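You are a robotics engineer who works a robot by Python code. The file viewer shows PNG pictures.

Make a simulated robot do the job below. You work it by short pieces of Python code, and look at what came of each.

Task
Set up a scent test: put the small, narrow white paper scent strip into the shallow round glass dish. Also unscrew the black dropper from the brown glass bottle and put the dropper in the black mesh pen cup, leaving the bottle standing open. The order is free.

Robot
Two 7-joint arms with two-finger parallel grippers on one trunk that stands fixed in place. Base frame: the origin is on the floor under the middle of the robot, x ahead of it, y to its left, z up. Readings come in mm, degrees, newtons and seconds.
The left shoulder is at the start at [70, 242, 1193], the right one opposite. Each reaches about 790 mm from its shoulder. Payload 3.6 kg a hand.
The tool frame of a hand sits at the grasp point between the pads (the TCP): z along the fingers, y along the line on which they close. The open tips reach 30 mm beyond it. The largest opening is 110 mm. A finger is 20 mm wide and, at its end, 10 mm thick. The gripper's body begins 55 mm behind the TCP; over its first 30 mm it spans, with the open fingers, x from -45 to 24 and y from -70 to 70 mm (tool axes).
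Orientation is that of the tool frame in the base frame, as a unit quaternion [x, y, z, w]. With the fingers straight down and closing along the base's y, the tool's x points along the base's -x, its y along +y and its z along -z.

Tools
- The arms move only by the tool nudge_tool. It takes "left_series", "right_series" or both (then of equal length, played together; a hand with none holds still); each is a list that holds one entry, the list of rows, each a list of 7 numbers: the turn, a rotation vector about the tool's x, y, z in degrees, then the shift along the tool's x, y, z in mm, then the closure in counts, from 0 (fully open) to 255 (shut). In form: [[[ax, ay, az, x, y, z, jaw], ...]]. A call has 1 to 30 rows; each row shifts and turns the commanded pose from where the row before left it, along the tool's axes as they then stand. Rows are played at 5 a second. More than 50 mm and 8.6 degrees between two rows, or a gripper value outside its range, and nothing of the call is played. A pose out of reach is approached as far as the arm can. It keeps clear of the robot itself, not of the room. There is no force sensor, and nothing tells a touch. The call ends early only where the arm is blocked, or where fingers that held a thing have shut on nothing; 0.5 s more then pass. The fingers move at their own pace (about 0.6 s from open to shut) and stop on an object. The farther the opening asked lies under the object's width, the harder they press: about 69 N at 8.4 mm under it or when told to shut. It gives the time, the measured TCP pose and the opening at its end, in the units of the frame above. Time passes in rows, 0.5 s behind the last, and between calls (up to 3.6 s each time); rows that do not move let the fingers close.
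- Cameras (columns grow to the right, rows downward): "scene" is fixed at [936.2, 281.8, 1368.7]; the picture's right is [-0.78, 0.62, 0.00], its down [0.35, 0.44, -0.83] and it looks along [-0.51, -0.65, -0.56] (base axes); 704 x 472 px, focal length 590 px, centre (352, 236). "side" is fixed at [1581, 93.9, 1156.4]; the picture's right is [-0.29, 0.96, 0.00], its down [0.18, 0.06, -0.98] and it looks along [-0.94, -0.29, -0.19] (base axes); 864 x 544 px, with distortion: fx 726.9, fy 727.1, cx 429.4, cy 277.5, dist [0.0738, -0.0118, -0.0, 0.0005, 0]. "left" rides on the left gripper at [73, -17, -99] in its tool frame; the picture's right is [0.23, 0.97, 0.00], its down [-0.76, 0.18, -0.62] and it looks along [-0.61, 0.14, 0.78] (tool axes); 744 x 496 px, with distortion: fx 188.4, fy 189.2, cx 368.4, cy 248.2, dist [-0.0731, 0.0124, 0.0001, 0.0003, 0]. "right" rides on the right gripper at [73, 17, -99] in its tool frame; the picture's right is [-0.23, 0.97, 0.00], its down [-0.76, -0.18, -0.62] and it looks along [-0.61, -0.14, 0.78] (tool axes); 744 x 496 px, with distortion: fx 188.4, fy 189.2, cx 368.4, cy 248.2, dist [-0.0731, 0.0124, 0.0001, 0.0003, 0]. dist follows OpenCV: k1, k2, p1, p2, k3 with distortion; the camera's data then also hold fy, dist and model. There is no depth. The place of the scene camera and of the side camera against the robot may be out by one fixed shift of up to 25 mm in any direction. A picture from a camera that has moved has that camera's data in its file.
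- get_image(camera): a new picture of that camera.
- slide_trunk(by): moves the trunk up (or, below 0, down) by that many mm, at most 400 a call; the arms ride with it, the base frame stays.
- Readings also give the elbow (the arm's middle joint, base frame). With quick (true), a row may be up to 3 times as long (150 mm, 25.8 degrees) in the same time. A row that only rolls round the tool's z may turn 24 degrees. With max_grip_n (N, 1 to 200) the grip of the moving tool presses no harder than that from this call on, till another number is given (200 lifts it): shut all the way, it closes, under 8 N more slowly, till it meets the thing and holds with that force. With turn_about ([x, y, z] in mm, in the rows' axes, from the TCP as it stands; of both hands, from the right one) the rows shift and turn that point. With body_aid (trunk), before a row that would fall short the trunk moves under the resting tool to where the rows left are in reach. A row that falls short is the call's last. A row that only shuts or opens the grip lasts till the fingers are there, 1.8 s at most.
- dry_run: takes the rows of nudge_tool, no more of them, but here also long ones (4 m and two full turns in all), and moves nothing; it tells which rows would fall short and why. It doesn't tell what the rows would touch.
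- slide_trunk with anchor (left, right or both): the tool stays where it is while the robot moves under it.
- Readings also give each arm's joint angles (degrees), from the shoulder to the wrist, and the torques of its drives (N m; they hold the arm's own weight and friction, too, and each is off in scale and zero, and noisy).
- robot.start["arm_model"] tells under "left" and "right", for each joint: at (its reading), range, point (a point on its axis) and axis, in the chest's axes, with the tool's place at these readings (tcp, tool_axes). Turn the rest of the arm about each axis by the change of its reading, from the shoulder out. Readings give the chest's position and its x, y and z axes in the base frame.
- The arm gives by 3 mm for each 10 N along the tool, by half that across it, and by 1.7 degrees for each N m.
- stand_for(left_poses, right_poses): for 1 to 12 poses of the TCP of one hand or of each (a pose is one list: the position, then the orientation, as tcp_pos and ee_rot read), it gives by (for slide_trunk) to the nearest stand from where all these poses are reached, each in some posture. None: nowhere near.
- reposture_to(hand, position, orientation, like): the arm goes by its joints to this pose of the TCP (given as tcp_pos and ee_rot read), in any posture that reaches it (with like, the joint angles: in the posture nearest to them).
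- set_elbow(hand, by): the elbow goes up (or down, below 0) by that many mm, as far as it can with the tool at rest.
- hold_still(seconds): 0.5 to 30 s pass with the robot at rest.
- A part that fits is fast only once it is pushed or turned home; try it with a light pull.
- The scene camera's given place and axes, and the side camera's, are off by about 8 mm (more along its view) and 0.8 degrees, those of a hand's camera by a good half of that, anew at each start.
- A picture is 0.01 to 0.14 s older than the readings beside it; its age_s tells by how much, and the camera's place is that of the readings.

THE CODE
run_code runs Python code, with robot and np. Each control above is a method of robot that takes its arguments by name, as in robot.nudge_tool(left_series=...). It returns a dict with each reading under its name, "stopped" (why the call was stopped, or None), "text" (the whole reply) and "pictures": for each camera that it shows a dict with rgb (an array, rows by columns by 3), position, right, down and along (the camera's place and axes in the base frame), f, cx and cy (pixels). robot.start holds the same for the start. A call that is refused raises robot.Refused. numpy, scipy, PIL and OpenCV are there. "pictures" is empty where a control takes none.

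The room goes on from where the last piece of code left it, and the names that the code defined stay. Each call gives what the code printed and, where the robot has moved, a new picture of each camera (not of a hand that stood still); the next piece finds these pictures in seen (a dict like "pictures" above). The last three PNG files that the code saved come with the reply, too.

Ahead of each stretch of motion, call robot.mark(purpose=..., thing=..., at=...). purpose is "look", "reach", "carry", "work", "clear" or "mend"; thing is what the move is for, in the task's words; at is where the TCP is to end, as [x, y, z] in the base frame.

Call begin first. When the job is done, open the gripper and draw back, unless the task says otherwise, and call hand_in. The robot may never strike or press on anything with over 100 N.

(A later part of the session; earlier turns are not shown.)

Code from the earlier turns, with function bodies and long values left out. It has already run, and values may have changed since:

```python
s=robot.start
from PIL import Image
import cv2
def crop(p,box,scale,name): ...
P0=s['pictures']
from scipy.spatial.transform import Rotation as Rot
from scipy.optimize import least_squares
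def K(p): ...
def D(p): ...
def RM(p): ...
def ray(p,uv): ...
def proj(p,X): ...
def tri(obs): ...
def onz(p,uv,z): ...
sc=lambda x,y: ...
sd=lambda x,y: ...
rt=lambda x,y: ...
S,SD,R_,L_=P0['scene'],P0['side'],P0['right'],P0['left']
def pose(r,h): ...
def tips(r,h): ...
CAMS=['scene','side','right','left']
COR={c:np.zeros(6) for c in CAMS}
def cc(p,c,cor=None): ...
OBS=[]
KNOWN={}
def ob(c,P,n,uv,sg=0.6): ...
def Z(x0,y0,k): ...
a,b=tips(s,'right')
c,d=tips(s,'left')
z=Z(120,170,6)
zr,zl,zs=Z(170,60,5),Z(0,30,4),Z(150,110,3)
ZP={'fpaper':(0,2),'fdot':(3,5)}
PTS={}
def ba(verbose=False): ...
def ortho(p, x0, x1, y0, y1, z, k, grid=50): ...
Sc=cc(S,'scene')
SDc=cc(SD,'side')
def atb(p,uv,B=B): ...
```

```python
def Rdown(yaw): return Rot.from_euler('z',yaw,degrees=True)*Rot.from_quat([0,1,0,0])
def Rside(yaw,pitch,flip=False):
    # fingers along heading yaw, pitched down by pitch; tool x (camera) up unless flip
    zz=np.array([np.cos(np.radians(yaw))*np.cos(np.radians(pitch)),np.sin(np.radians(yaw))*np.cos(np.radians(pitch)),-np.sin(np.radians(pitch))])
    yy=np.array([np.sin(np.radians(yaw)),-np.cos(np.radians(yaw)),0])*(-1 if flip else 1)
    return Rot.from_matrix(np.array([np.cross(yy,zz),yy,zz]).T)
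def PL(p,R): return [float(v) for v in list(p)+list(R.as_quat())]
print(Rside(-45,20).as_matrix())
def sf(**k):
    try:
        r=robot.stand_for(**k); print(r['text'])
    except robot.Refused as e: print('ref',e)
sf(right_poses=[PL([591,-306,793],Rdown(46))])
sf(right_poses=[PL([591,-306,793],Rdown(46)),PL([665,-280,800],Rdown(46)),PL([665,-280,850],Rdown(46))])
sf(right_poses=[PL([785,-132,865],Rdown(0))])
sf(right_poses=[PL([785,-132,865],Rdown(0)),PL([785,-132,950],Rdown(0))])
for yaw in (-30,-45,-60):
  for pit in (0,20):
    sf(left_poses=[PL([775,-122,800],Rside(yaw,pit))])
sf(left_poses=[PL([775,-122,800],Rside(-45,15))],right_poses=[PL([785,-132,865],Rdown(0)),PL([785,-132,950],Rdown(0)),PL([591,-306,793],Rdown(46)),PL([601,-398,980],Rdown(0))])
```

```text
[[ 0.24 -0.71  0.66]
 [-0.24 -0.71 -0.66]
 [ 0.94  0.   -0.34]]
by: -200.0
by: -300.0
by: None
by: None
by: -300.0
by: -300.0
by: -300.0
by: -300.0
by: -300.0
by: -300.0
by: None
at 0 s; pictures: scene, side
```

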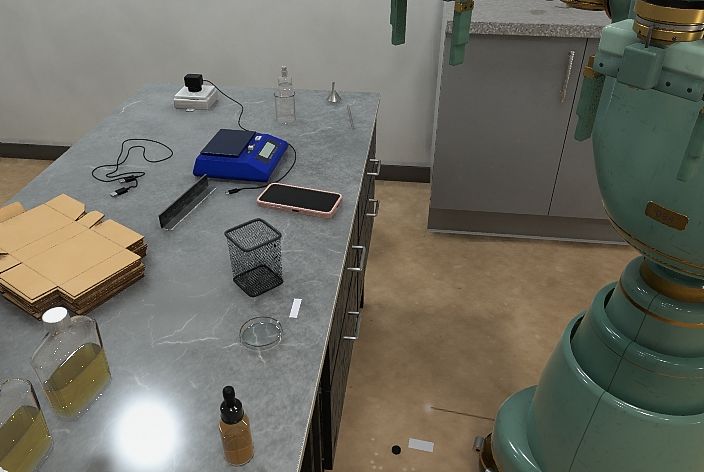

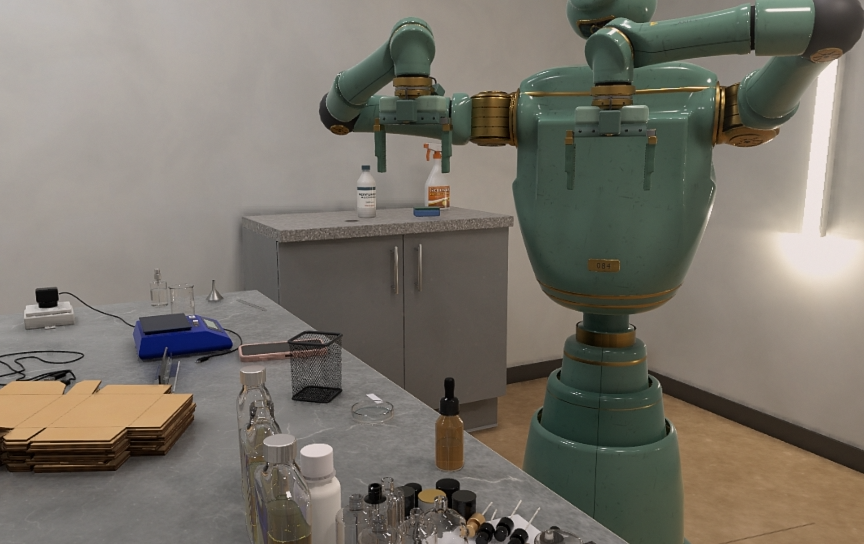

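```python
import time
AM=s['arm_model']
def fk(h,q,chest=None,full=False):
    m=AM[h];R=np.eye(3);t=np.zeros(3);pts=[]
    for i in range(7):
        a=np.array(m['axis'][i]);p=np.array(m['point'][i])
        pts.append(R@p+t)
        Ri=cv2.Rodrigues(a/np.linalg.norm(a)*np.radians(q[i]-m['at'][i]))[0]
        t=R@(p-Ri@p)+t;R=R@Ri
    P=R@np.array(m['tcp'])+t;T=R@np.array(m['tool_axes']).T
    pts=np.array(pts)
    if chest is not None:
        cp,cR=chest;P=cR@P+cp;T=cR@T;pts=pts@cR.T+cp
    return (P,T,pts) if full else (P,T)
def chest(r): return np.array(r['chest position']),np.array(r['chest axes']).T
for h in ('left','right'): print(fk(h,s[h+'_joint angles'],chest(s),True))
def by(**k): return robot.stand_for(**k)['by']
t0=time.time()
for z in (793,830,870,920,980,1050):
    print(z,[(x,by(right_poses=[PL([x,-242,z],Rdown(0))])) for x in (550,600,640,670,700,730,760)])
print(time.time()-t0)
```

```text
(array([ 346.9 ,   13.21, 1100.03]), array([[-1.,  0., -0.],
       [ 0.,  1., -0.],
       [ 0., -0., -1.]]), array([[  69.14,  173.1 , 1193.31],
       [  69.14,  241.1 , 1193.32],
       [ 152.77,  267.88, 1225.85],
       [ 355.9 ,  302.32, 1303.77],
       [ 371.45,  206.92, 1306.25],
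       [ 347.02,   13.31, 1290.11],
       [ 346.96,   13.31, 1235.07]]))
(array([ 324.79, -330.58, 1124.77]), array([[-1., -0.,  0.],
       [-0.,  1., -0.],
       [-0., -0., -1.]]), array([[  69.14, -174.3 , 1193.24],
       [  69.14, -242.3 , 1193.23],
       [  87.9 , -334.01, 1194.68],
       [ 157.12, -542.54, 1211.18],
       [ 225.28, -486.51, 1250.64],
       [ 324.65, -330.37, 1314.77],
       [ 324.72, -330.44, 1259.71]]))
793 [(550, -100.0), (600, -200.0), (640, -300.0), (670, -300.0), (700, -300.0), (730, -300.0), (760, -300.0)]
830 [(550, -100.0), (600, -200.0), (640, -300.0), (670, -300.0), (700, -300.0), (730, -300.0), (760, None)]
870 [(550, -100.0), (600, -200.0), (640, -300.0), (670, -300.0), (700, -300.0), (730, -300.0), (760, None)]
920 [(550, 0.0), (600, -200.0), (640, -300.0), (670, -300.0), (700, -300.0), (730, None), (760, None)]
980 [(550, 0.0), (600, -200.0), (640, -200.0), (670, -200.0), (700, None), (730, None), (760, None)]
1050 [(550, 0.0), (600, -100.0), (640, -100.0), (670, None), (700, None), (730, None), (760, None)]
5.480384826660156
at 0 s; pictures: scene, side
```

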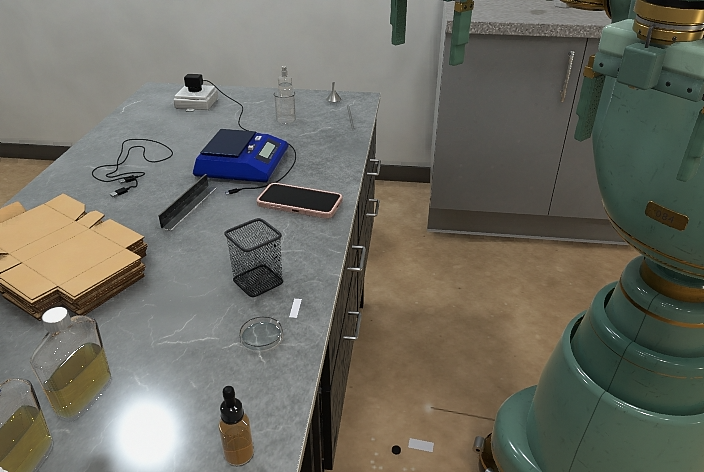

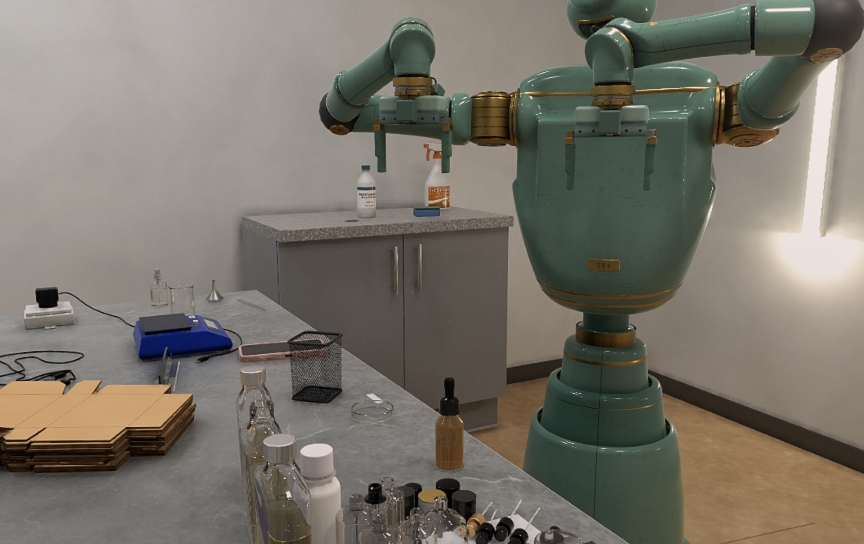

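```python
bd=[]
for z in (450,550,650,750,830,900,950):
    lo,hi=550,900
    for i in range(8):
        m=(lo+hi)/2
        if by(right_poses=[PL([m,-242,z],Rdown(0))]) is None: hi=m
        else: lo=m
    bd.append((lo,z+190));print(z,lo)
bd=np.array(bd)
r=least_squares(lambda v:np.hypot(bd[:,0]-v[0],bd[:,1]-v[1])-v[2],[170,890,600]);print(r.x,r.fun)
for h in ('left','right'):
    p=np.array(AM[h]['point']);print(np.linalg.norm(p[3]-p[1]),np.linalg.norm(p[5]-p[3]))
    for e in (2,10,20,30,45,60,90):
        q=list(AM[h]['at']);q[3]=e;pp=fk(h,q,None,True)[2];print(e,np.linalg.norm(pp[5]-pp[1]))
    a=np.array(AM[h]['axis']);print([np.degrees(np.arccos(a[i]@a[i+1])) for i in range(6)])
```

```text
450 715.4296875
550 752.34375
650 768.75
750 768.75
830 755.078125
900 733.203125
950 701.7578125
[239.14 881.4  532.99] [ 0.99 -0.66 -1.76 -0.14  1.25  3.31 -2.99]
313.34106018841516 289.4684956951274
2 600.9018414929511
10 602.7804868319213
20 601.00585379432
30 594.6644775713445
45 576.7053293435733
60 548.8971760457806
90 465.8115797999967
[np.float64(90.00147364744925), np.float64(89.99992150478208), np.float64(89.99984988505769), np.float64(89.99948090023761), np.float64(59.99484075061166), np.float64(59.98699153440542)]
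313.3786367958097 289.50761648011957
2 600.9797273090379
10 602.8573464715228
20 601.080903294151
30 594.7371440125422
45 576.7733878046856
60 548.959457953305
90 465.85921482472526
[np.float64(89.99973529349866), np.float64(89.99948777573115), np.float64(89.99821982013025), np.float64(90.00227406948947), np.float64(59.98583821697456), np.float64(59.992491939596576)]
at 0 s; pictures: scene, side
```

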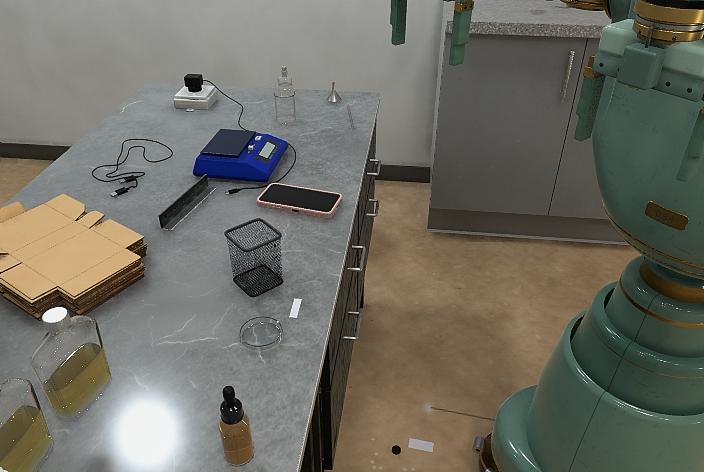

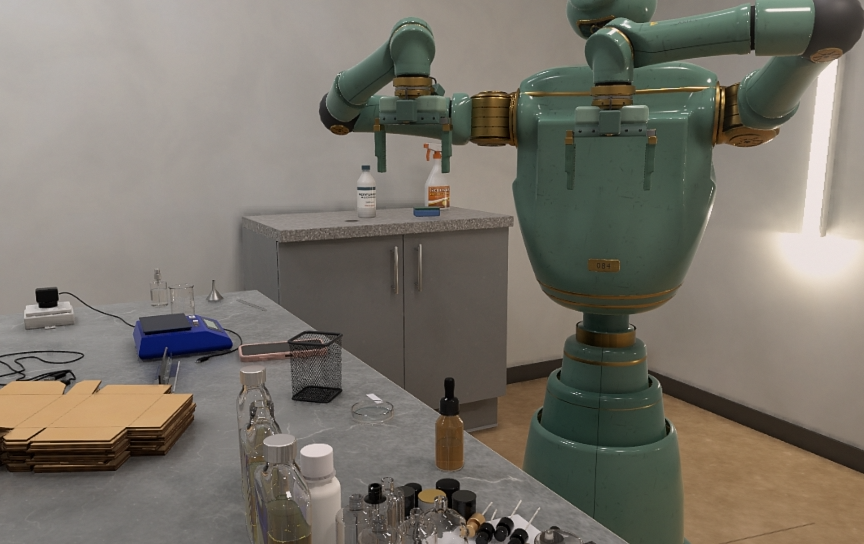

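```python
from scipy.spatial.transform import Slerp
CMD={h:pose(s,h) for h in ('left','right')}
JAW={'left':0,'right':0}
def cnt(w): return int(round(255*(1-w/110)))
def rows_from(start,poses,jaws):
    p,R=start;out=[]
    for (p2,R2),j in zip(poses,jaws):
        out.append([float(v) for v in list(np.degrees((R.inv()*R2).as_rotvec()))+list(R.inv().apply(np.array(p2)-p))]+[int(round(j))])
        p,R=np.array(p2,float),R2
    return out
def ease(n,a=0.3):
    t=(np.arange(n)+.5)/n; v=np.minimum(1,np.minimum(t,1-t)/a); return np.cumsum(v)/v.sum()
def line(a,b,n,e=0.3):
    rv=(a[1].inv()*b[1]).as_rotvec()
    return [(a[0]+(np.array(b[0],float)-a[0])*t,a[1]*Rot.from_rotvec(rv*t)) for t in ease(n,e)]
def swingtwist(a,b,n,sign,e=0.2):
    z0,z1=a[1].apply([0,0,1]),b[1].apply([0,0,1]);ax=np.cross(z0,z1);an=np.arctan2(np.linalg.norm(ax),z0@z1);ax=ax/(np.linalg.norm(ax)+1e-12)
    tw=((Rot.from_rotvec(ax*an)*a[1]).inv()*b[1]).as_rotvec()[2]
    if tw*sign<0: tw+=sign*2*np.pi
    print('twist',np.degrees(tw))
    return [(a[0]+(np.array(b[0],float)-a[0])*t,Rot.from_rotvec(ax*an*t)*a[1]*Rot.from_rotvec([0,0,tw*t])) for t in ease(n,e)]
def dry(**k):
    try:
        r=robot.dry_run(**{h+'_series':[rows_from(CMD[h],v,[JAW[h]]*len(v))] for h,v in k.items()});print(r['text']);return r
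    except robot.Refused as e: print('ref',e)
r=dry(right=line(CMD['right'],([560,-300,1160],Rdown(46)),12));print(r.keys())
for flip,sg in ((True,1),(False,1),(False,-1)):
    dry(left=swingtwist(CMD['left'],([690,-37,1130],Rside(-45,13,flip)),30,sg))
def ik(h,p,R,q0,ch,wq=0.02):
    rg=np.array(AM[h]['range']);Rm=R.as_matrix();q0=np.clip(q0,rg[:,0]+.1,rg[:,1]-.1)
    def f(q):
        P,T=fk(h,q,ch);return np.concatenate([P-p,3*np.degrees(cv2.Rodrigues(T@Rm.T)[0].ravel()),wq*(q-q0)])
    r=least_squares(f,q0,bounds=(rg[:,0],rg[:,1]));return r.x,np.linalg.norm(r.fun[:6])
for flip,sg in ((True,1),(False,1),(False,-1)):
    q=np.array(s['left_joint angles'])
    for i,(p,R) in enumerate(swingtwist(CMD['left'],([690,-37,1130],Rside(-45,13,flip)),30,sg)):
        q,e=ik('left',p,R,q,chest(s))
        if i%6==5: print(q,round(e,1),fk('left',q,chest(s),True)[2][3])
```

```text
every row is in reach
dict_keys(['stopped', 'text', 'every row is in reach', 'pictures'])
twist 45.06448921976257
every row is in reach
twist 225.06448921976258
every row is in reach
twist -134.93551078023742
left hand would fall short: row 19 (row 19: joint 3, 7 at its end (1 is at the shoulder); short by 6.0 mm and 3.0 degrees; another posture of the arm reaches the last pose; with body_aid the robot looks for a place from which the rows are in reach)
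twist 45.06448921976257
[ 115.51   19.64  -89.34  113.13  131.38 -100.07  119.17] 0.0 [ 358.67  318.51 1284.74]
[104.19  23.8  -81.25 108.85 107.39 -91.82  97.34] 0.0 [ 364.03  340.65 1229.53]
[ 93.81  24.74 -75.18 101.    83.71 -73.2   71.28] 0.0 [ 364.03  346.05 1178.98]
[ 86.06  21.27 -71.43  86.38  64.67 -45.83  43.98] 0.0 [ 365.26  328.52 1139.94]
[ 84.81  17.5  -72.11  74.9   59.44 -28.28  29.2 ] 0.0 [ 368.95  308.46 1132.03]
twist 225.06448921976258
[ 110.51   19.37  -84.19  113.12  131.53 -106.91  100.64] 0.0 [ 365.27  317.24 1261.79]
[  91.69   20.48  -66.93  108.83  107.   -108.73   34.31] 0.0 [ 370.2   325.12 1171.28]
[ 79.8   18.92 -57.02 100.98  81.26 -89.75 -43.55] 0.0 [ 361.93  319.12 1113.52]
[  78.14   17.83  -59.37   86.39   64.18  -54.04 -119.26] 0.0 [ 360.67  312.76 1103.55]
[  81.69   16.37  -66.77   74.92   60.37  -31.47 -154.76] 0.0 [ 366.84  303.35 1117.94]
twist -134.93551078023742
[122.88  19.26 -96.95 113.13 132.02 -90.48 135.91] 0.0 [ 346.57  316.68 1317.82]
[ 122.3    23.35 -101.81  108.86  110.24  -69.51  158.16] 0.0 [ 343.05  338.56 1310.17]
[ 147.85    2.7  -147.    100.98  108.35   -1.31  172.  ] 0.1 [ 289.41  239.98 1416.16]
[ 128.43   11.04 -135.5    86.41  163.12   12.    125.32] 0.0 [ 347.16  280.79 1332.27]
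[ 112.82   14.85 -118.91   74.94  158.91   11.29  129.03] 0.0 [ 370.64  296.42 1258.27]
at 0 s; pictures: scene, side
```

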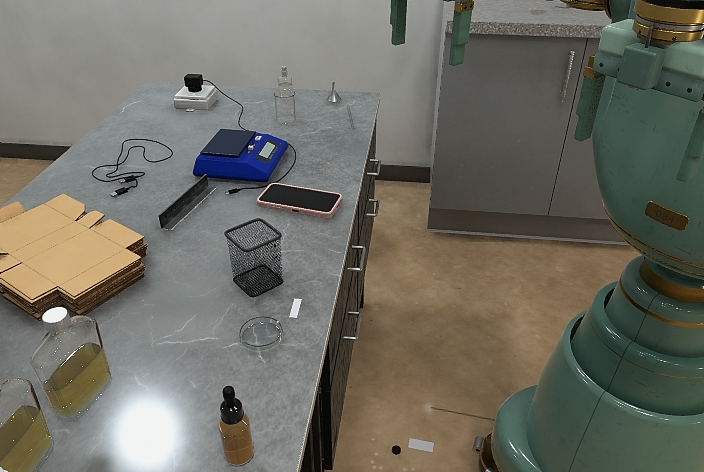

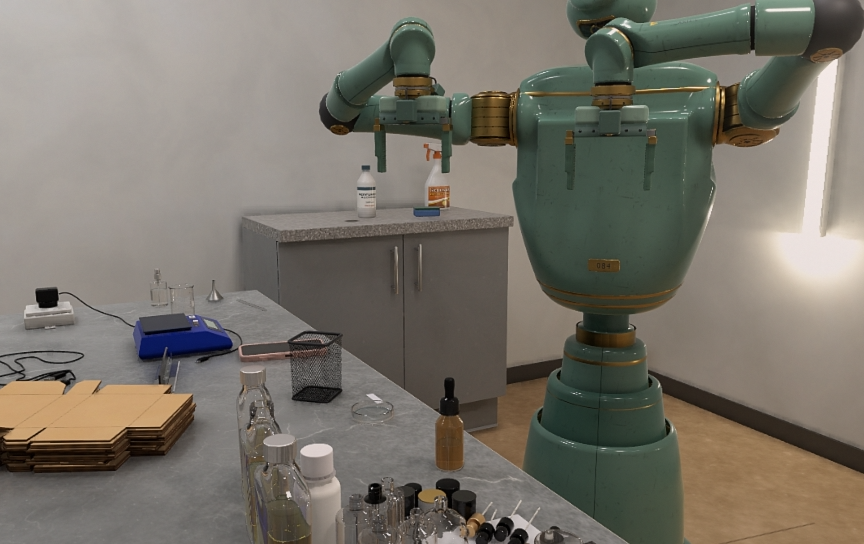

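```python
def chs(t): 
    a=8.06+t*22; return np.array([356*np.sin(np.radians(a)),-.8,1195.8-300*t]),Rot.from_euler('y',a,degrees=True).as_matrix()
def sim(h,q,cur,wps,ch,n=6):
    for w in wps:
        w=(np.array(w[0],float),w[1])
        for p,R in line(cur,w,n): q,e=ik(h,p,R,q,ch)
        cur=w;print(w[0],q,round(e,1),'elb',fk(h,q,ch,True)[2][3])
    return q
RL=Rside(-38,15,True);BOT=np.array([785,-132,798.])
Lg=BOT-12*RL.apply([0,0,1]);Lpre=BOT-110*RL.apply([0,0,1])
A={'left':(Lpre+[0,0,300],RL),'right':(np.array([570,-310,1165.]),Rdown(46))}
for h in A:
    q=sim(h,np.array(s[h+'_joint angles']),CMD[h],[A[h]],chest(s),15)
    for t in np.linspace(.2,1,5):
        q,e=ik(h,A[h][0]-[0,0,300*t],A[h][1],q,chs(t))
    print('low',q,e)
    cur=(A[h][0]-[0,0,300],A[h][1])
    if h=='left': sim(h,q,cur,[(Lg,RL),([660,-150,810],RL)],chs(1))
    else: sim(h,q,cur,[([591,-306,793],Rdown(46)),([665,-280,830],Rdown(46)),([670,-160,930],Rdown(0)),([670,-160,870],Rdown(-100)),([670,-160,870],Rdown(0)),([670,-160,960],Rdown(90)),([601,-398,965],Rdown(45)),([601,-398,860],Rdown(45))],chs(1))
```

```text
[ 701.27  -66.58 1126.47] [ 91.45  11.44 -82.38  69.96  43.77 -31.4   56.  ] 0.0 elb [ 379.03  274.66 1161.37]
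low [ 98.44  17.86 -66.96 105.34  37.55 -63.76  68.3 ] 0.0019360297532603165
[ 775.87 -124.86  801.11] [104.76   5.49 -74.7   77.26  32.7  -45.04  64.11] 0.0 elb [499.41 242.96 811.13]
[ 660. -150.  810.] [ 99.98   5.35 -74.59 101.58  30.44 -71.74  80.95] 0.0 elb [492.12 242.22 786.11]
[ 570. -310. 1165.] [ 101.73   37.12  -63.04   67.83  155.33 -163.9    57.42] 0.0 elb [ 332.24 -409.84 1223.42]
low [ 133.67   57.99  -76.14  103.81  164.   -147.8    63.54] 0.006374709791930537
[ 591. -306.  793.] [ 117.74   57.12  -69.08  104.9   147.36 -139.47   55.76] 0.0 elb [ 387.81 -489.5   888.96]
[ 665. -280.  830.] [ 124.35   42.44  -71.63   82.49  148.49 -145.3    52.67] 0.0 elb [ 442.79 -432.4   914.16]
[ 670. -160.  930.] [ 147.46   22.67  -92.3    65.84  162.42 -137.55   98.  ] 0.0 elb [ 461.3  -335.63 1022.99]
[ 670. -160.  870.] [ 160.31   20.55 -125.6    74.84  162.69 -102.14  172.  ] 0.0 elb [ 435.47 -329.61 1067.54]
[ 670. -160.  870.] [ 145.36   26.18  -98.85   74.83  153.22 -121.9    90.46] 0.0 elb [ 461.74 -354.09 1007.39]
[ 670. -160.  960.] [ 149.2    21.51  -90.01   62.86  164.   -141.5     9.85] 6.9 elb [ 458.08 -329.51 1032.91]
[ 601. -398.  965.] [ 170.     53.72 -115.69   79.75  164.   -137.12   29.97] 14.2 elb [ 337.34 -478.26 1035.69]
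[ 601. -398.  860.] [ 162.54   60.14 -118.91   90.41  152.39 -122.6    24.  ] 0.0 elb [ 335.64 -500.17  995.76]
at 0 s; pictures: none, as the robot has not moved
```

```python
LOG=[]
def show(r):
    print('t',r['time'],'stopped',r['stopped'])
    for h in ('left','right'):
        p,R=pose(r,h)
        print(h,p,'err',p-CMD[h][0],np.degrees((R*CMD[h][1].inv()).as_rotvec()),'w',r[h+'_width'],'\n   q',r[h+'_joint angles'],'tau',r[h+'_joint torques'],'elb',r[h+'_elbow'])
    print('chest',r['chest position'],r['chest axes'][0],r['trunk travel left (down, up)'])
    for k in r:
        if k not in s and k!='text': print(k,r[k])
def go(jaw={},quiet=False,opts={},**k):
    ser={}
    for h,v in k.items():
        j=jaw.get(h,JAW[h]); js=list(np.linspace(JAW[h],j,len(v)+1)[1:]) if np.isscalar(j) else list(j)
        ser[h+'_series']=[rows_from(CMD[h],v,js)]
    r=robot.nudge_tool(**ser,**opts)
    for h,v in k.items():
        CMD[h]=(np.array(v[-1][0],float),v[-1][1]);JAW[h]=ser[h+'_series'][0][-1][6]
    LOG.append(r)
    if not quiet: show(r)
    return r
A={'left':(Lpre+[0,0,272],RL),'right':(np.array([570,-310,1134.]),Rdown(46))}
pl,pr=line(CMD['left'],A['left'],16,.25),line(CMD['right'],A['right'],16,.25)
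d=dry(left=pl,right=pr)
if 'every row' in d['text']:
    robot.mark(purpose='reach',thing='white paper scent strip',at=[570,-310,864])
    r1=go(left=pl,right=pr,jaw={'left':cnt(70),'right':cnt(30)})
    print(r1['pictures'].keys())
```

```text
every row is in reach
t 4.5 stopped None
left [ 700.1  -66.  1099.4] err [-1.17  0.58  0.93] [-0.1  -0.01 -0.02] w 69.6 
   q [86.3, 11.4, -79.0, 70.5, 39.3, -31.5, 54.9] tau [18.46, 0.75, 6.77, 1.84, -0.25, 0.46, -0.22] elb [375.8, 275.7, 1134.6]
right [ 570.  -311.7 1132.8] err [ 0.  -1.7 -1.2] [-0.06 -0.15 -0.35] w 29.8 
   q [104.6, 41.1, -75.4, 71.6, 143.3, -141.0, 39.9] tau [17.16, -1.36, 5.61, 0.32, 0.12, 0.0, 0.02] elb [320.7, -426.3, 1228.0]
chest [50.1, -0.7, 1195.5] [0.9901, 0.0, -0.1406] [-309.0, 455.0]
left joints allow a turn about the tool's z of [350.0, -180.0]
right joints allow a turn about the tool's z of [170.0, -230.0]
dict_keys([])
at 4 s; pictures: scene, right, left, side
```

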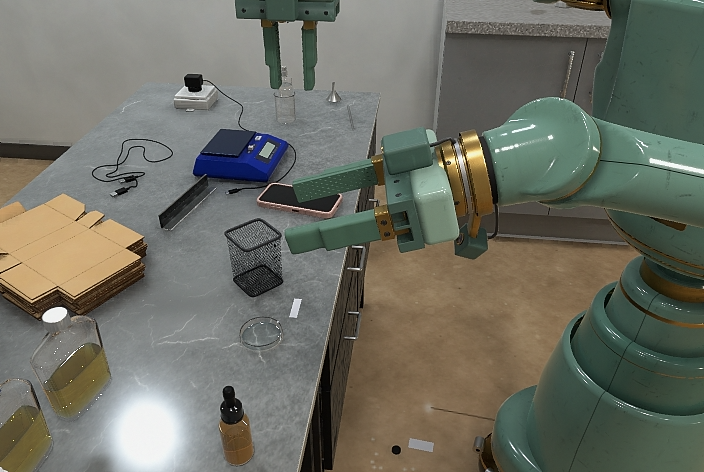

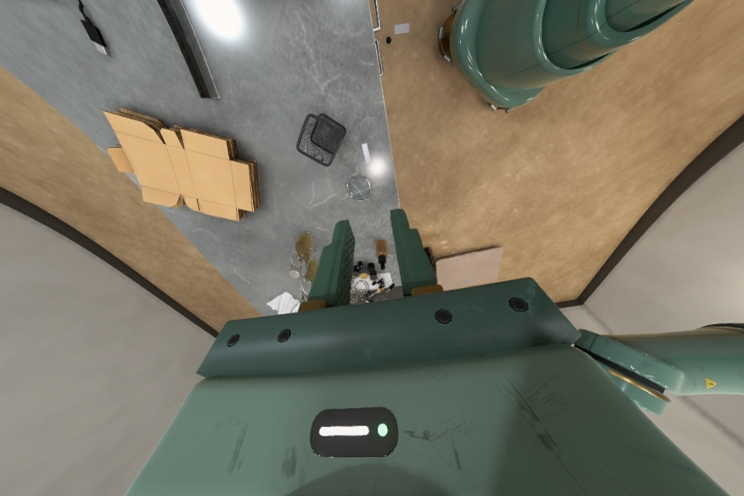

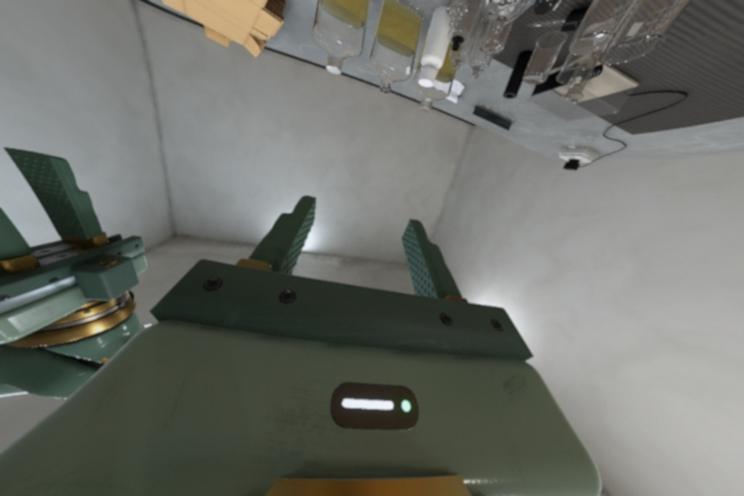

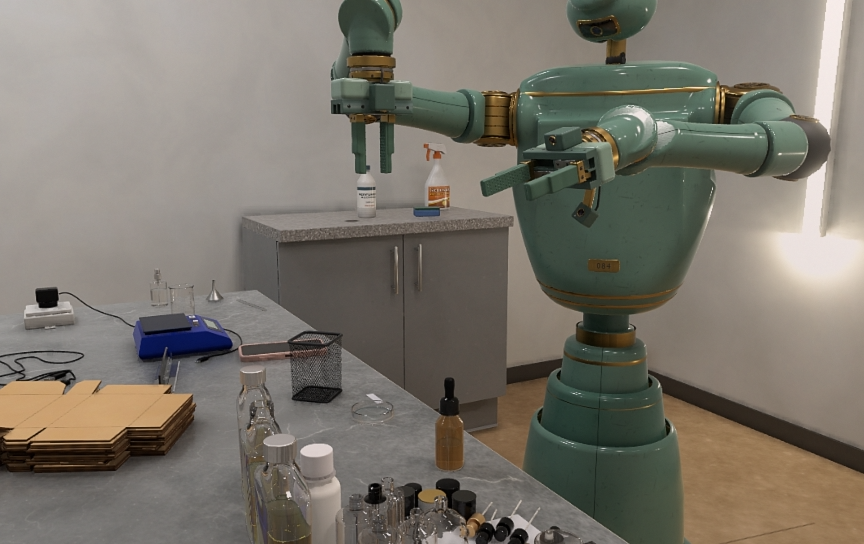

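```python
P1=dict(seen)
def ov(P,c,box,k,name,pts=(),gamma=1):
    im=Image.fromarray(P[c]['rgb']).crop(box);im=np.array(im.resize((im.width*k,im.height*k),Image.BICUBIC))
    if gamma!=1: im=(255*(im/255)**gamma).astype(np.uint8)
    if len(pts):
        for uv in np.atleast_2d(proj(cc(P[c],c),pts)):
            u=(uv-box[:2])*k
            if np.abs(u).max()<5000: cv2.circle(im,(int(u[0]),int(u[1])),2,(255,0,0),-1)
    Image.fromarray(im).save(name)
def corners(r,h):
    p,R=pose(r,h);w=r[h+'_width']/2
    return [p+R.apply([x,sg*(w+t),30]) for sg in(-1,1) for t in (0,10) for x in (-10,10)]
al=corners(r1,'left')+corners(r1,'right')+[PTS[n] for n in ('strip','dish','cuptop','cupbottom','botbottom','bulbtop','fdot','fpaper')]
ov(P1,'scene',(220,0,400,270),4,'a.png',al)
ov(P1,'side',(320,50,620,240),4,'b.png',al)
ov(P1,'right',(280,100,440,280),6,'c.png',al)
print(proj(cc(P1['right'],'right'),[PTS['fdot'],PTS['fpaper']]))
```

```text
[[387.95  41.07]
 [401.37  30.01]]
at 4 s; pictures: a.png, b.png, c.png
```

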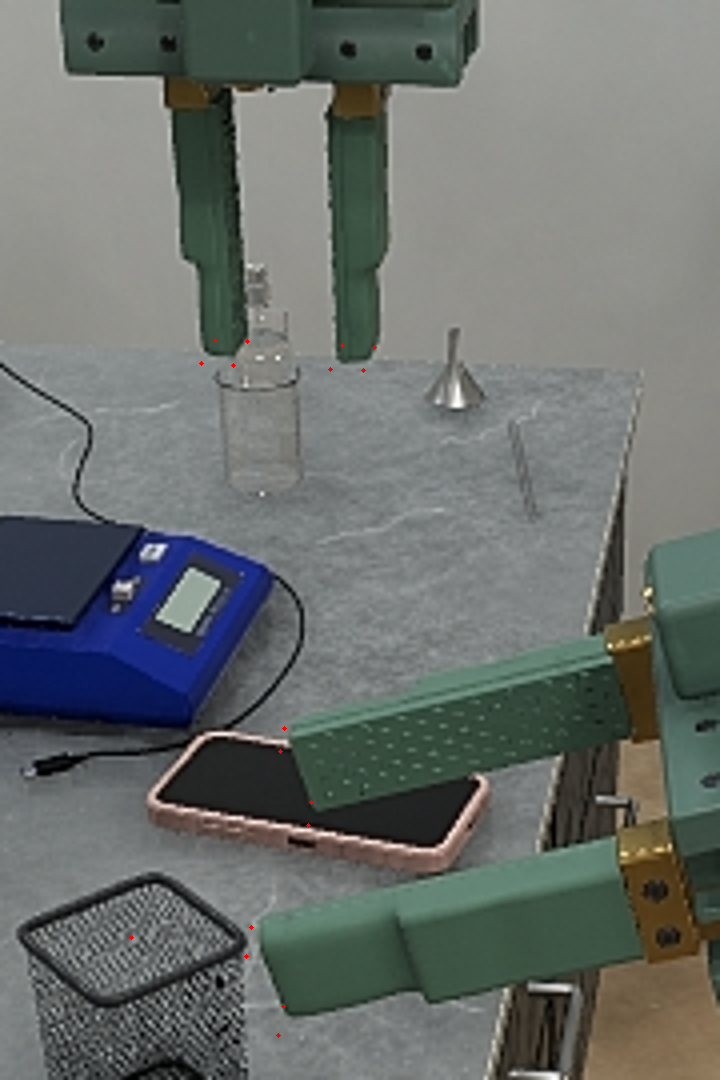

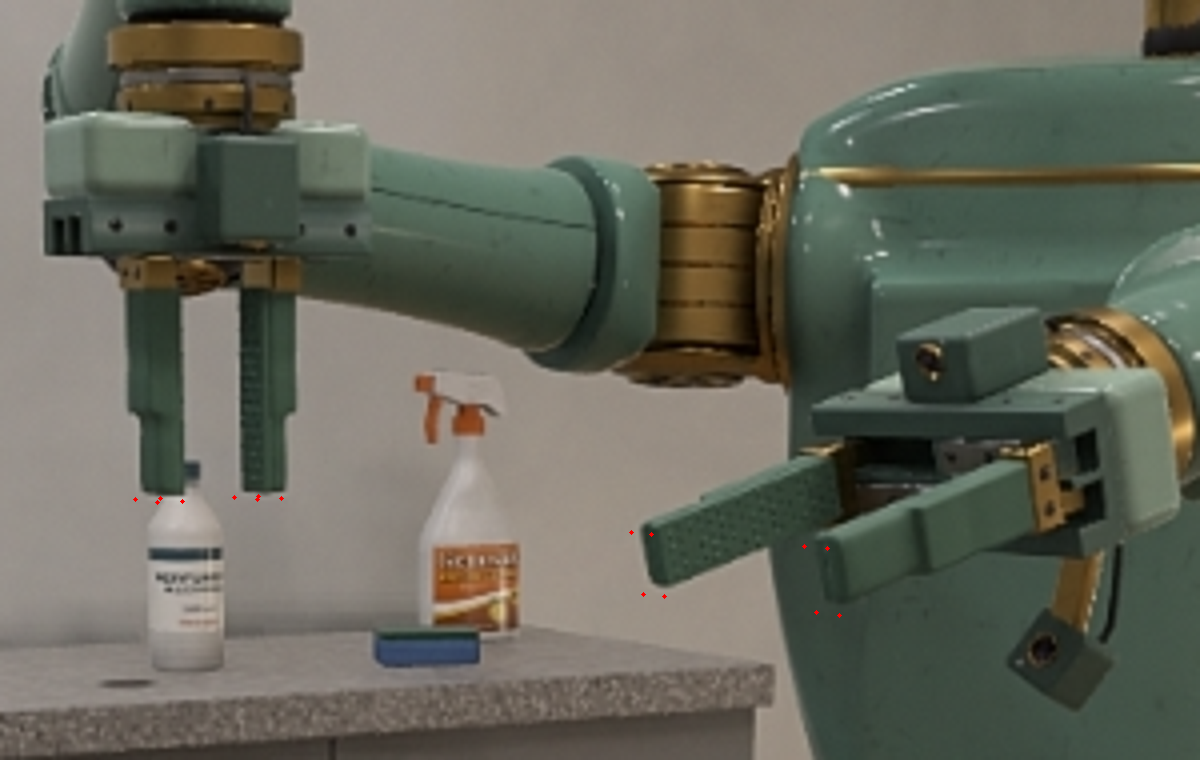

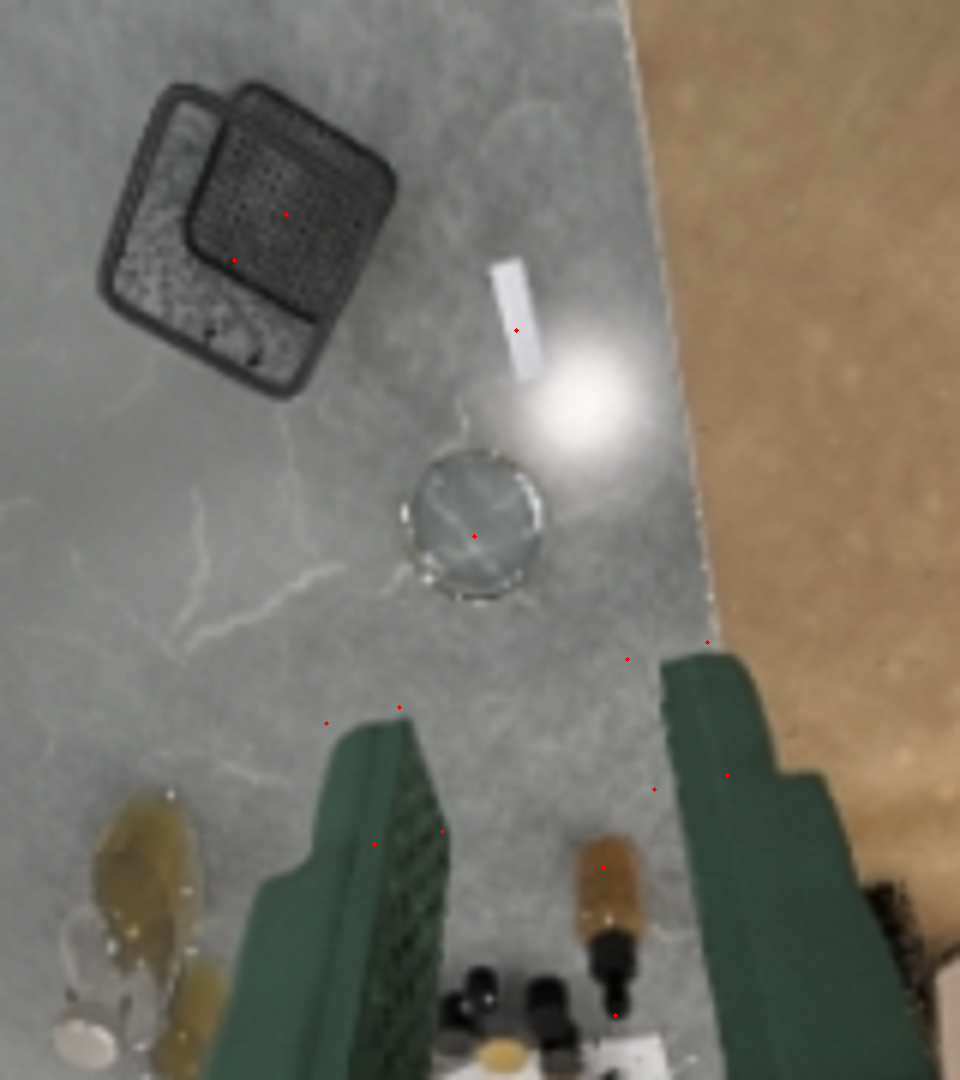

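```python
robot.mark(purpose='reach',thing='white paper scent strip',at=[570,-310,864])
r2=robot.slide_trunk(by=-270)
for h in CMD: CMD[h]=(CMD[h][0]-[0,0,270],CMD[h][1])
show(r2);print(r2['text'])
```

```text
t 8.4 stopped None
left [701.1 -65.7 830.4] err [-0.17  0.88  1.93] [-0.06 -0.1  -0.14] w 69.6 
   q [75.9, 6.8, -46.1, 103.0, 35.3, -67.2, 43.5] tau [13.53, -0.92, 4.72, 4.31, -0.47, 0.54, -0.17] elb [430.7, 255.2, 724.1]
right [ 569.7 -311.2  863.8] err [-0.3 -1.2 -0.2] [-0.2   0.17 -0.2 ] w 29.8 
   q [138.2, 59.1, -90.9, 104.2, 152.0, -130.5, 48.3] tau [11.96, -3.22, 6.31, -1.64, 0.05, -0.01, -0.08] elb [358.4, -494.0, 981.6]
chest [167.7, -0.5, 924.5] [0.8858, 0.0001, -0.4642] [-39.0, 725.0]
time: 8.4
left_tcp_pos: [701.1, -65.7, 830.4]
left_ee_rot: [0.259, 0.749, -0.199, 0.576]
left_width: 69.6
left_joint angles: [75.9, 6.8, -46.1, 103.0, 35.3, -67.2, 43.5]
left_joint torques: [13.53, -0.92, 4.72, 4.31, -0.47, 0.54, -0.17]
left_elbow: [430.7, 255.2, 724.1]
right_tcp_pos: [569.7, -311.2, 863.8]
right_ee_rot: [-0.389, 0.921, -0.001, -0.002]
right_width: 29.8
right_joint angles: [138.2, 59.1, -90.9, 104.2, 152.0, -130.5, 48.3]
right_joint torques: [11.96, -3.22, 6.31, -1.64, 0.05, -0.01, -0.08]
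right_elbow: [358.4, -494.0, 981.6]
trunk travel left (down, up): [-39.0, 725.0]
chest position: [167.7, -0.5, 924.5]
chest axes: [[0.8858, 0.0001, -0.4642], [0.0, 1.0, 0.0002], [0.4642, -0.0001, 0.8858]]
at 8 s; pictures: scene, right, left, side
```

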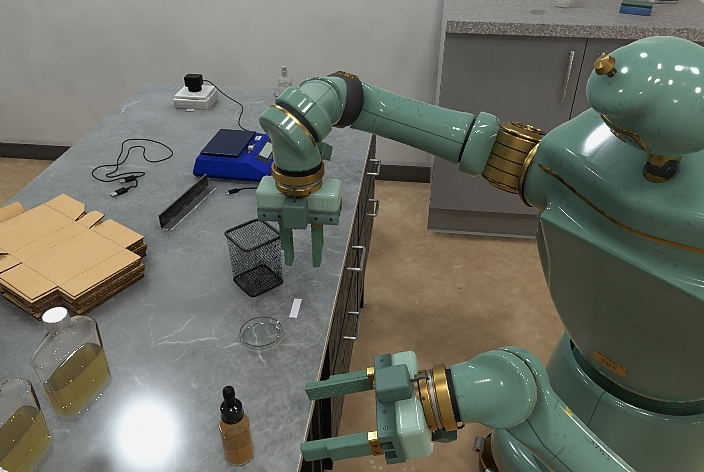

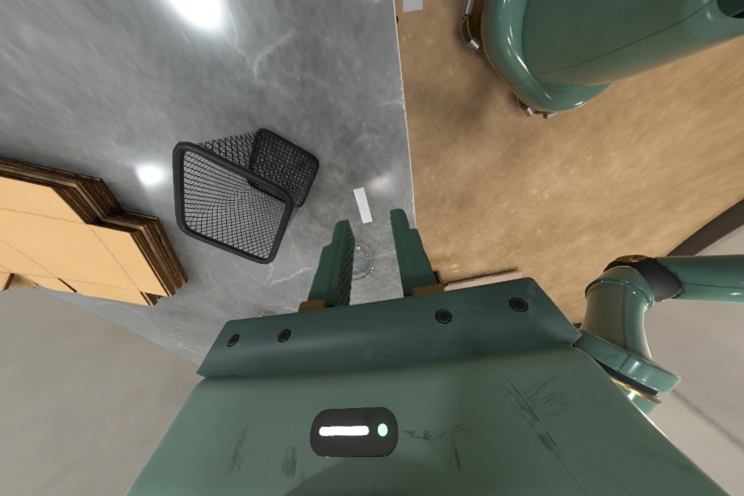

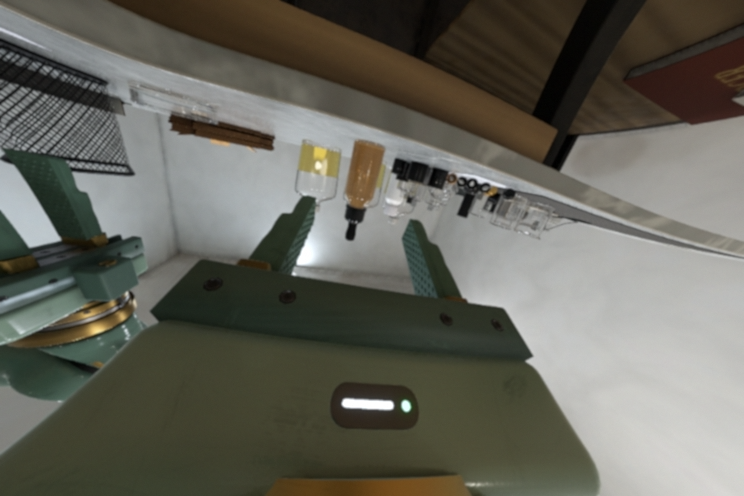

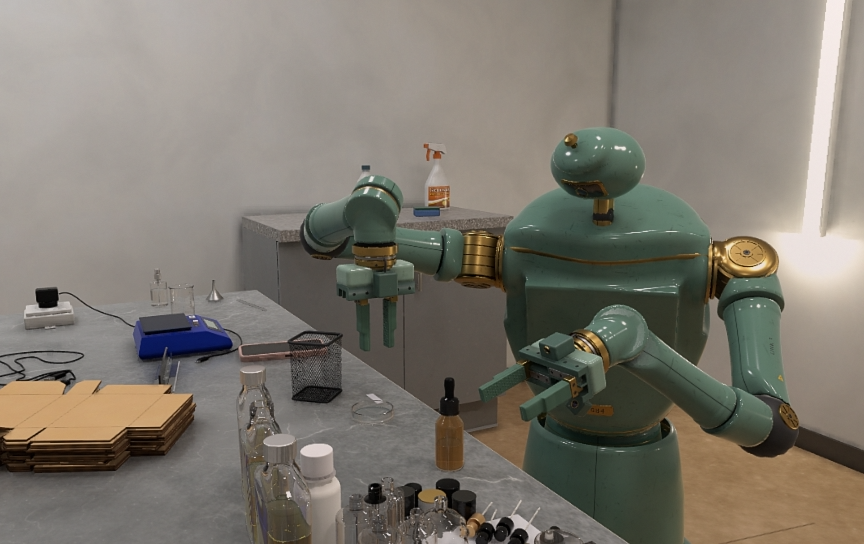

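```python
P2=dict(seen)
al=corners(r2,'left')+corners(r2,'right')+[PTS[n] for n in ('strip','dish','cuptop','cupbottom','botbottom','bulbtop')]
ov(P2,'scene',(215,170,355,355),6,'a.png',al)
ov(P2,'side',(280,250,430,430),6,'b.png',al)
ov(P2,'right',(315,170,435,290),9,'c.png',al)
```

```text
at 8 s; pictures: a.png, b.png, c.png
```

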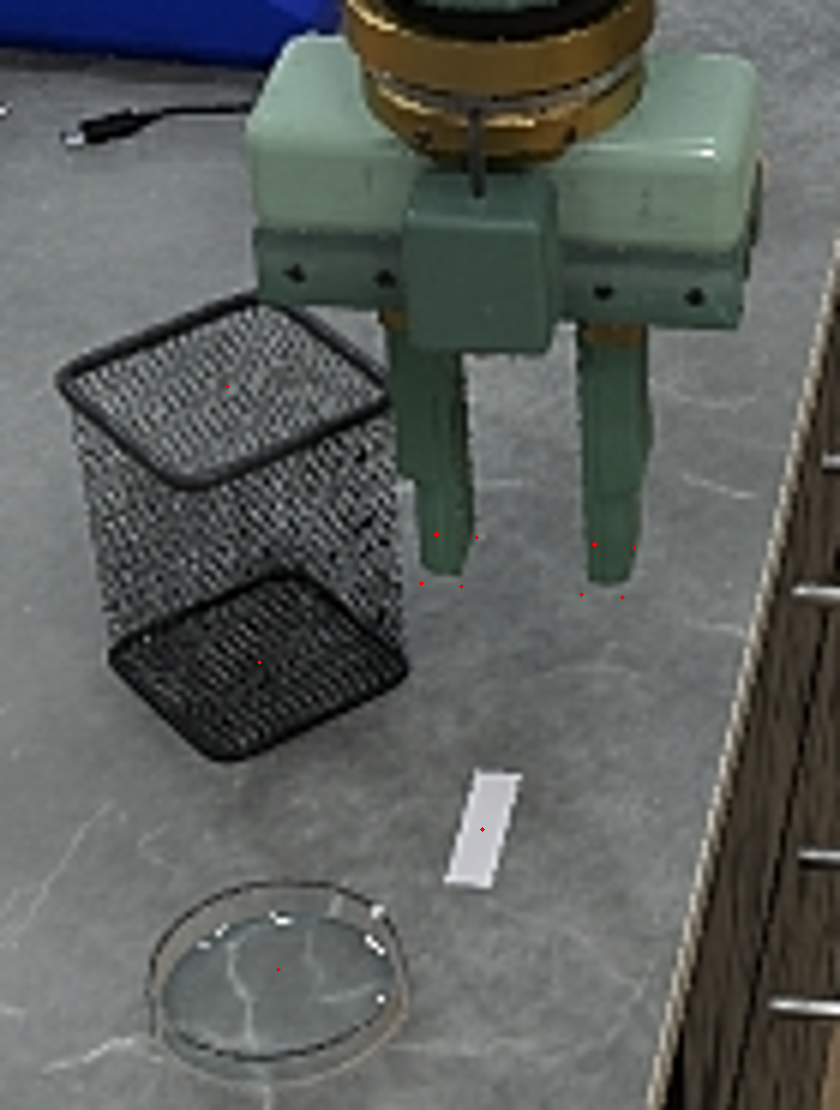

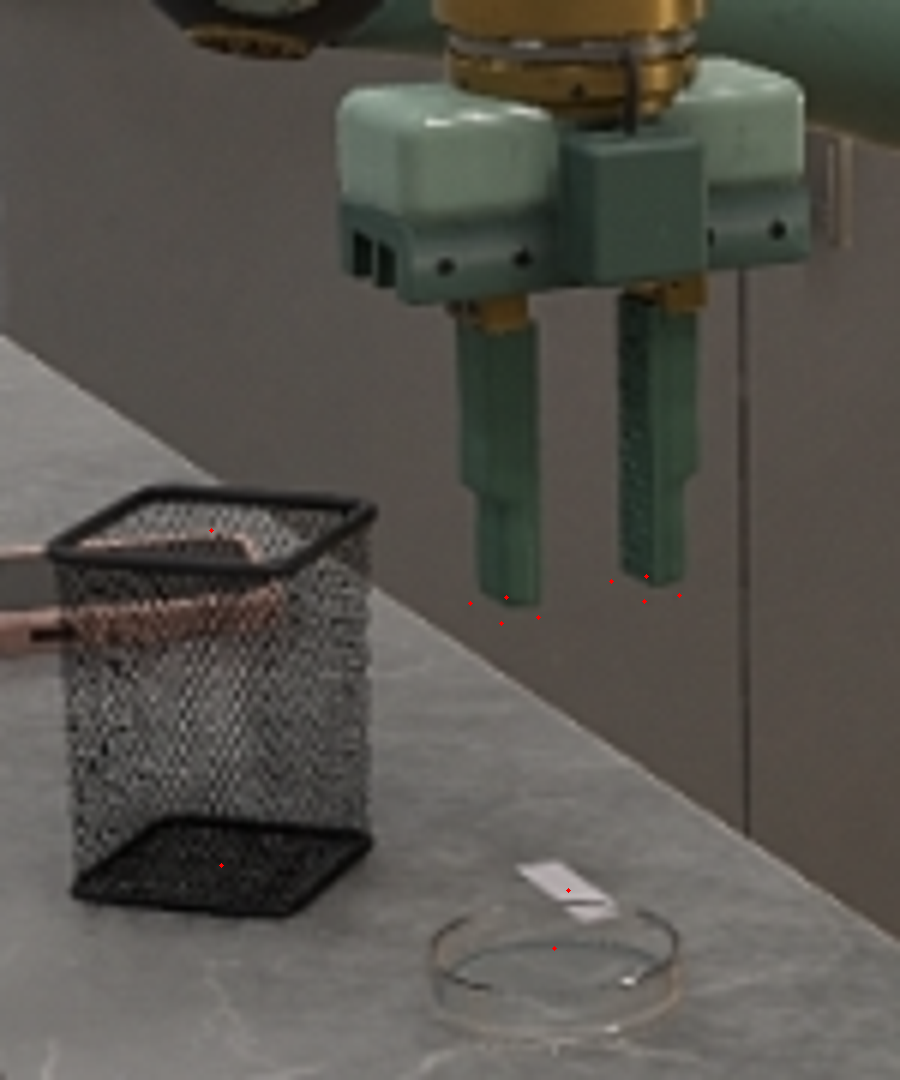

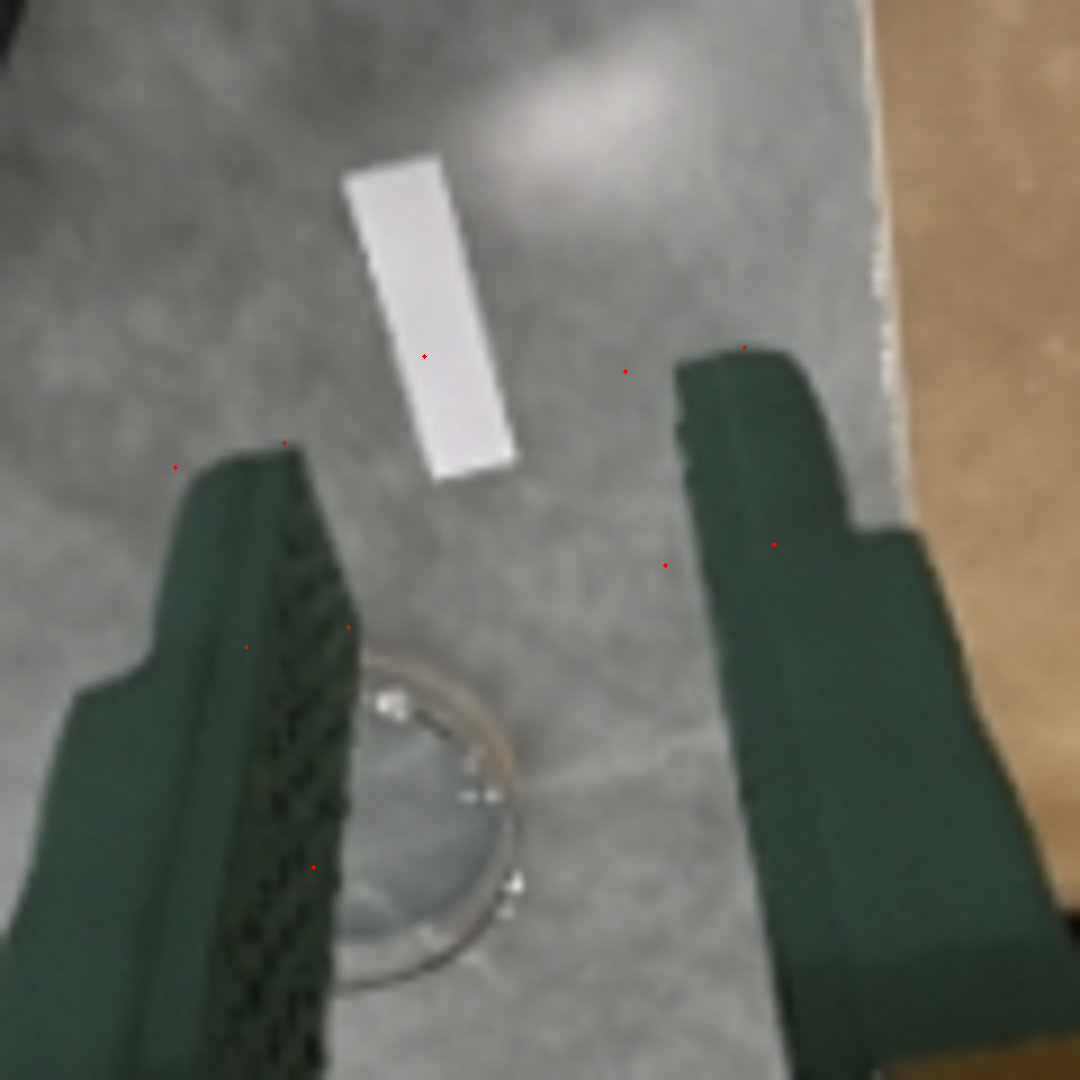

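```python
ov(P2,'scene',(205,340,445,472),5,'a.png',al)
ov(P2,'side',(420,320,620,480),6,'b.png',al)
ov(P2,'left',(280,120,450,260),7,'c.png',al)
```

```text
at 8 s; pictures: a.png, b.png, c.png
```

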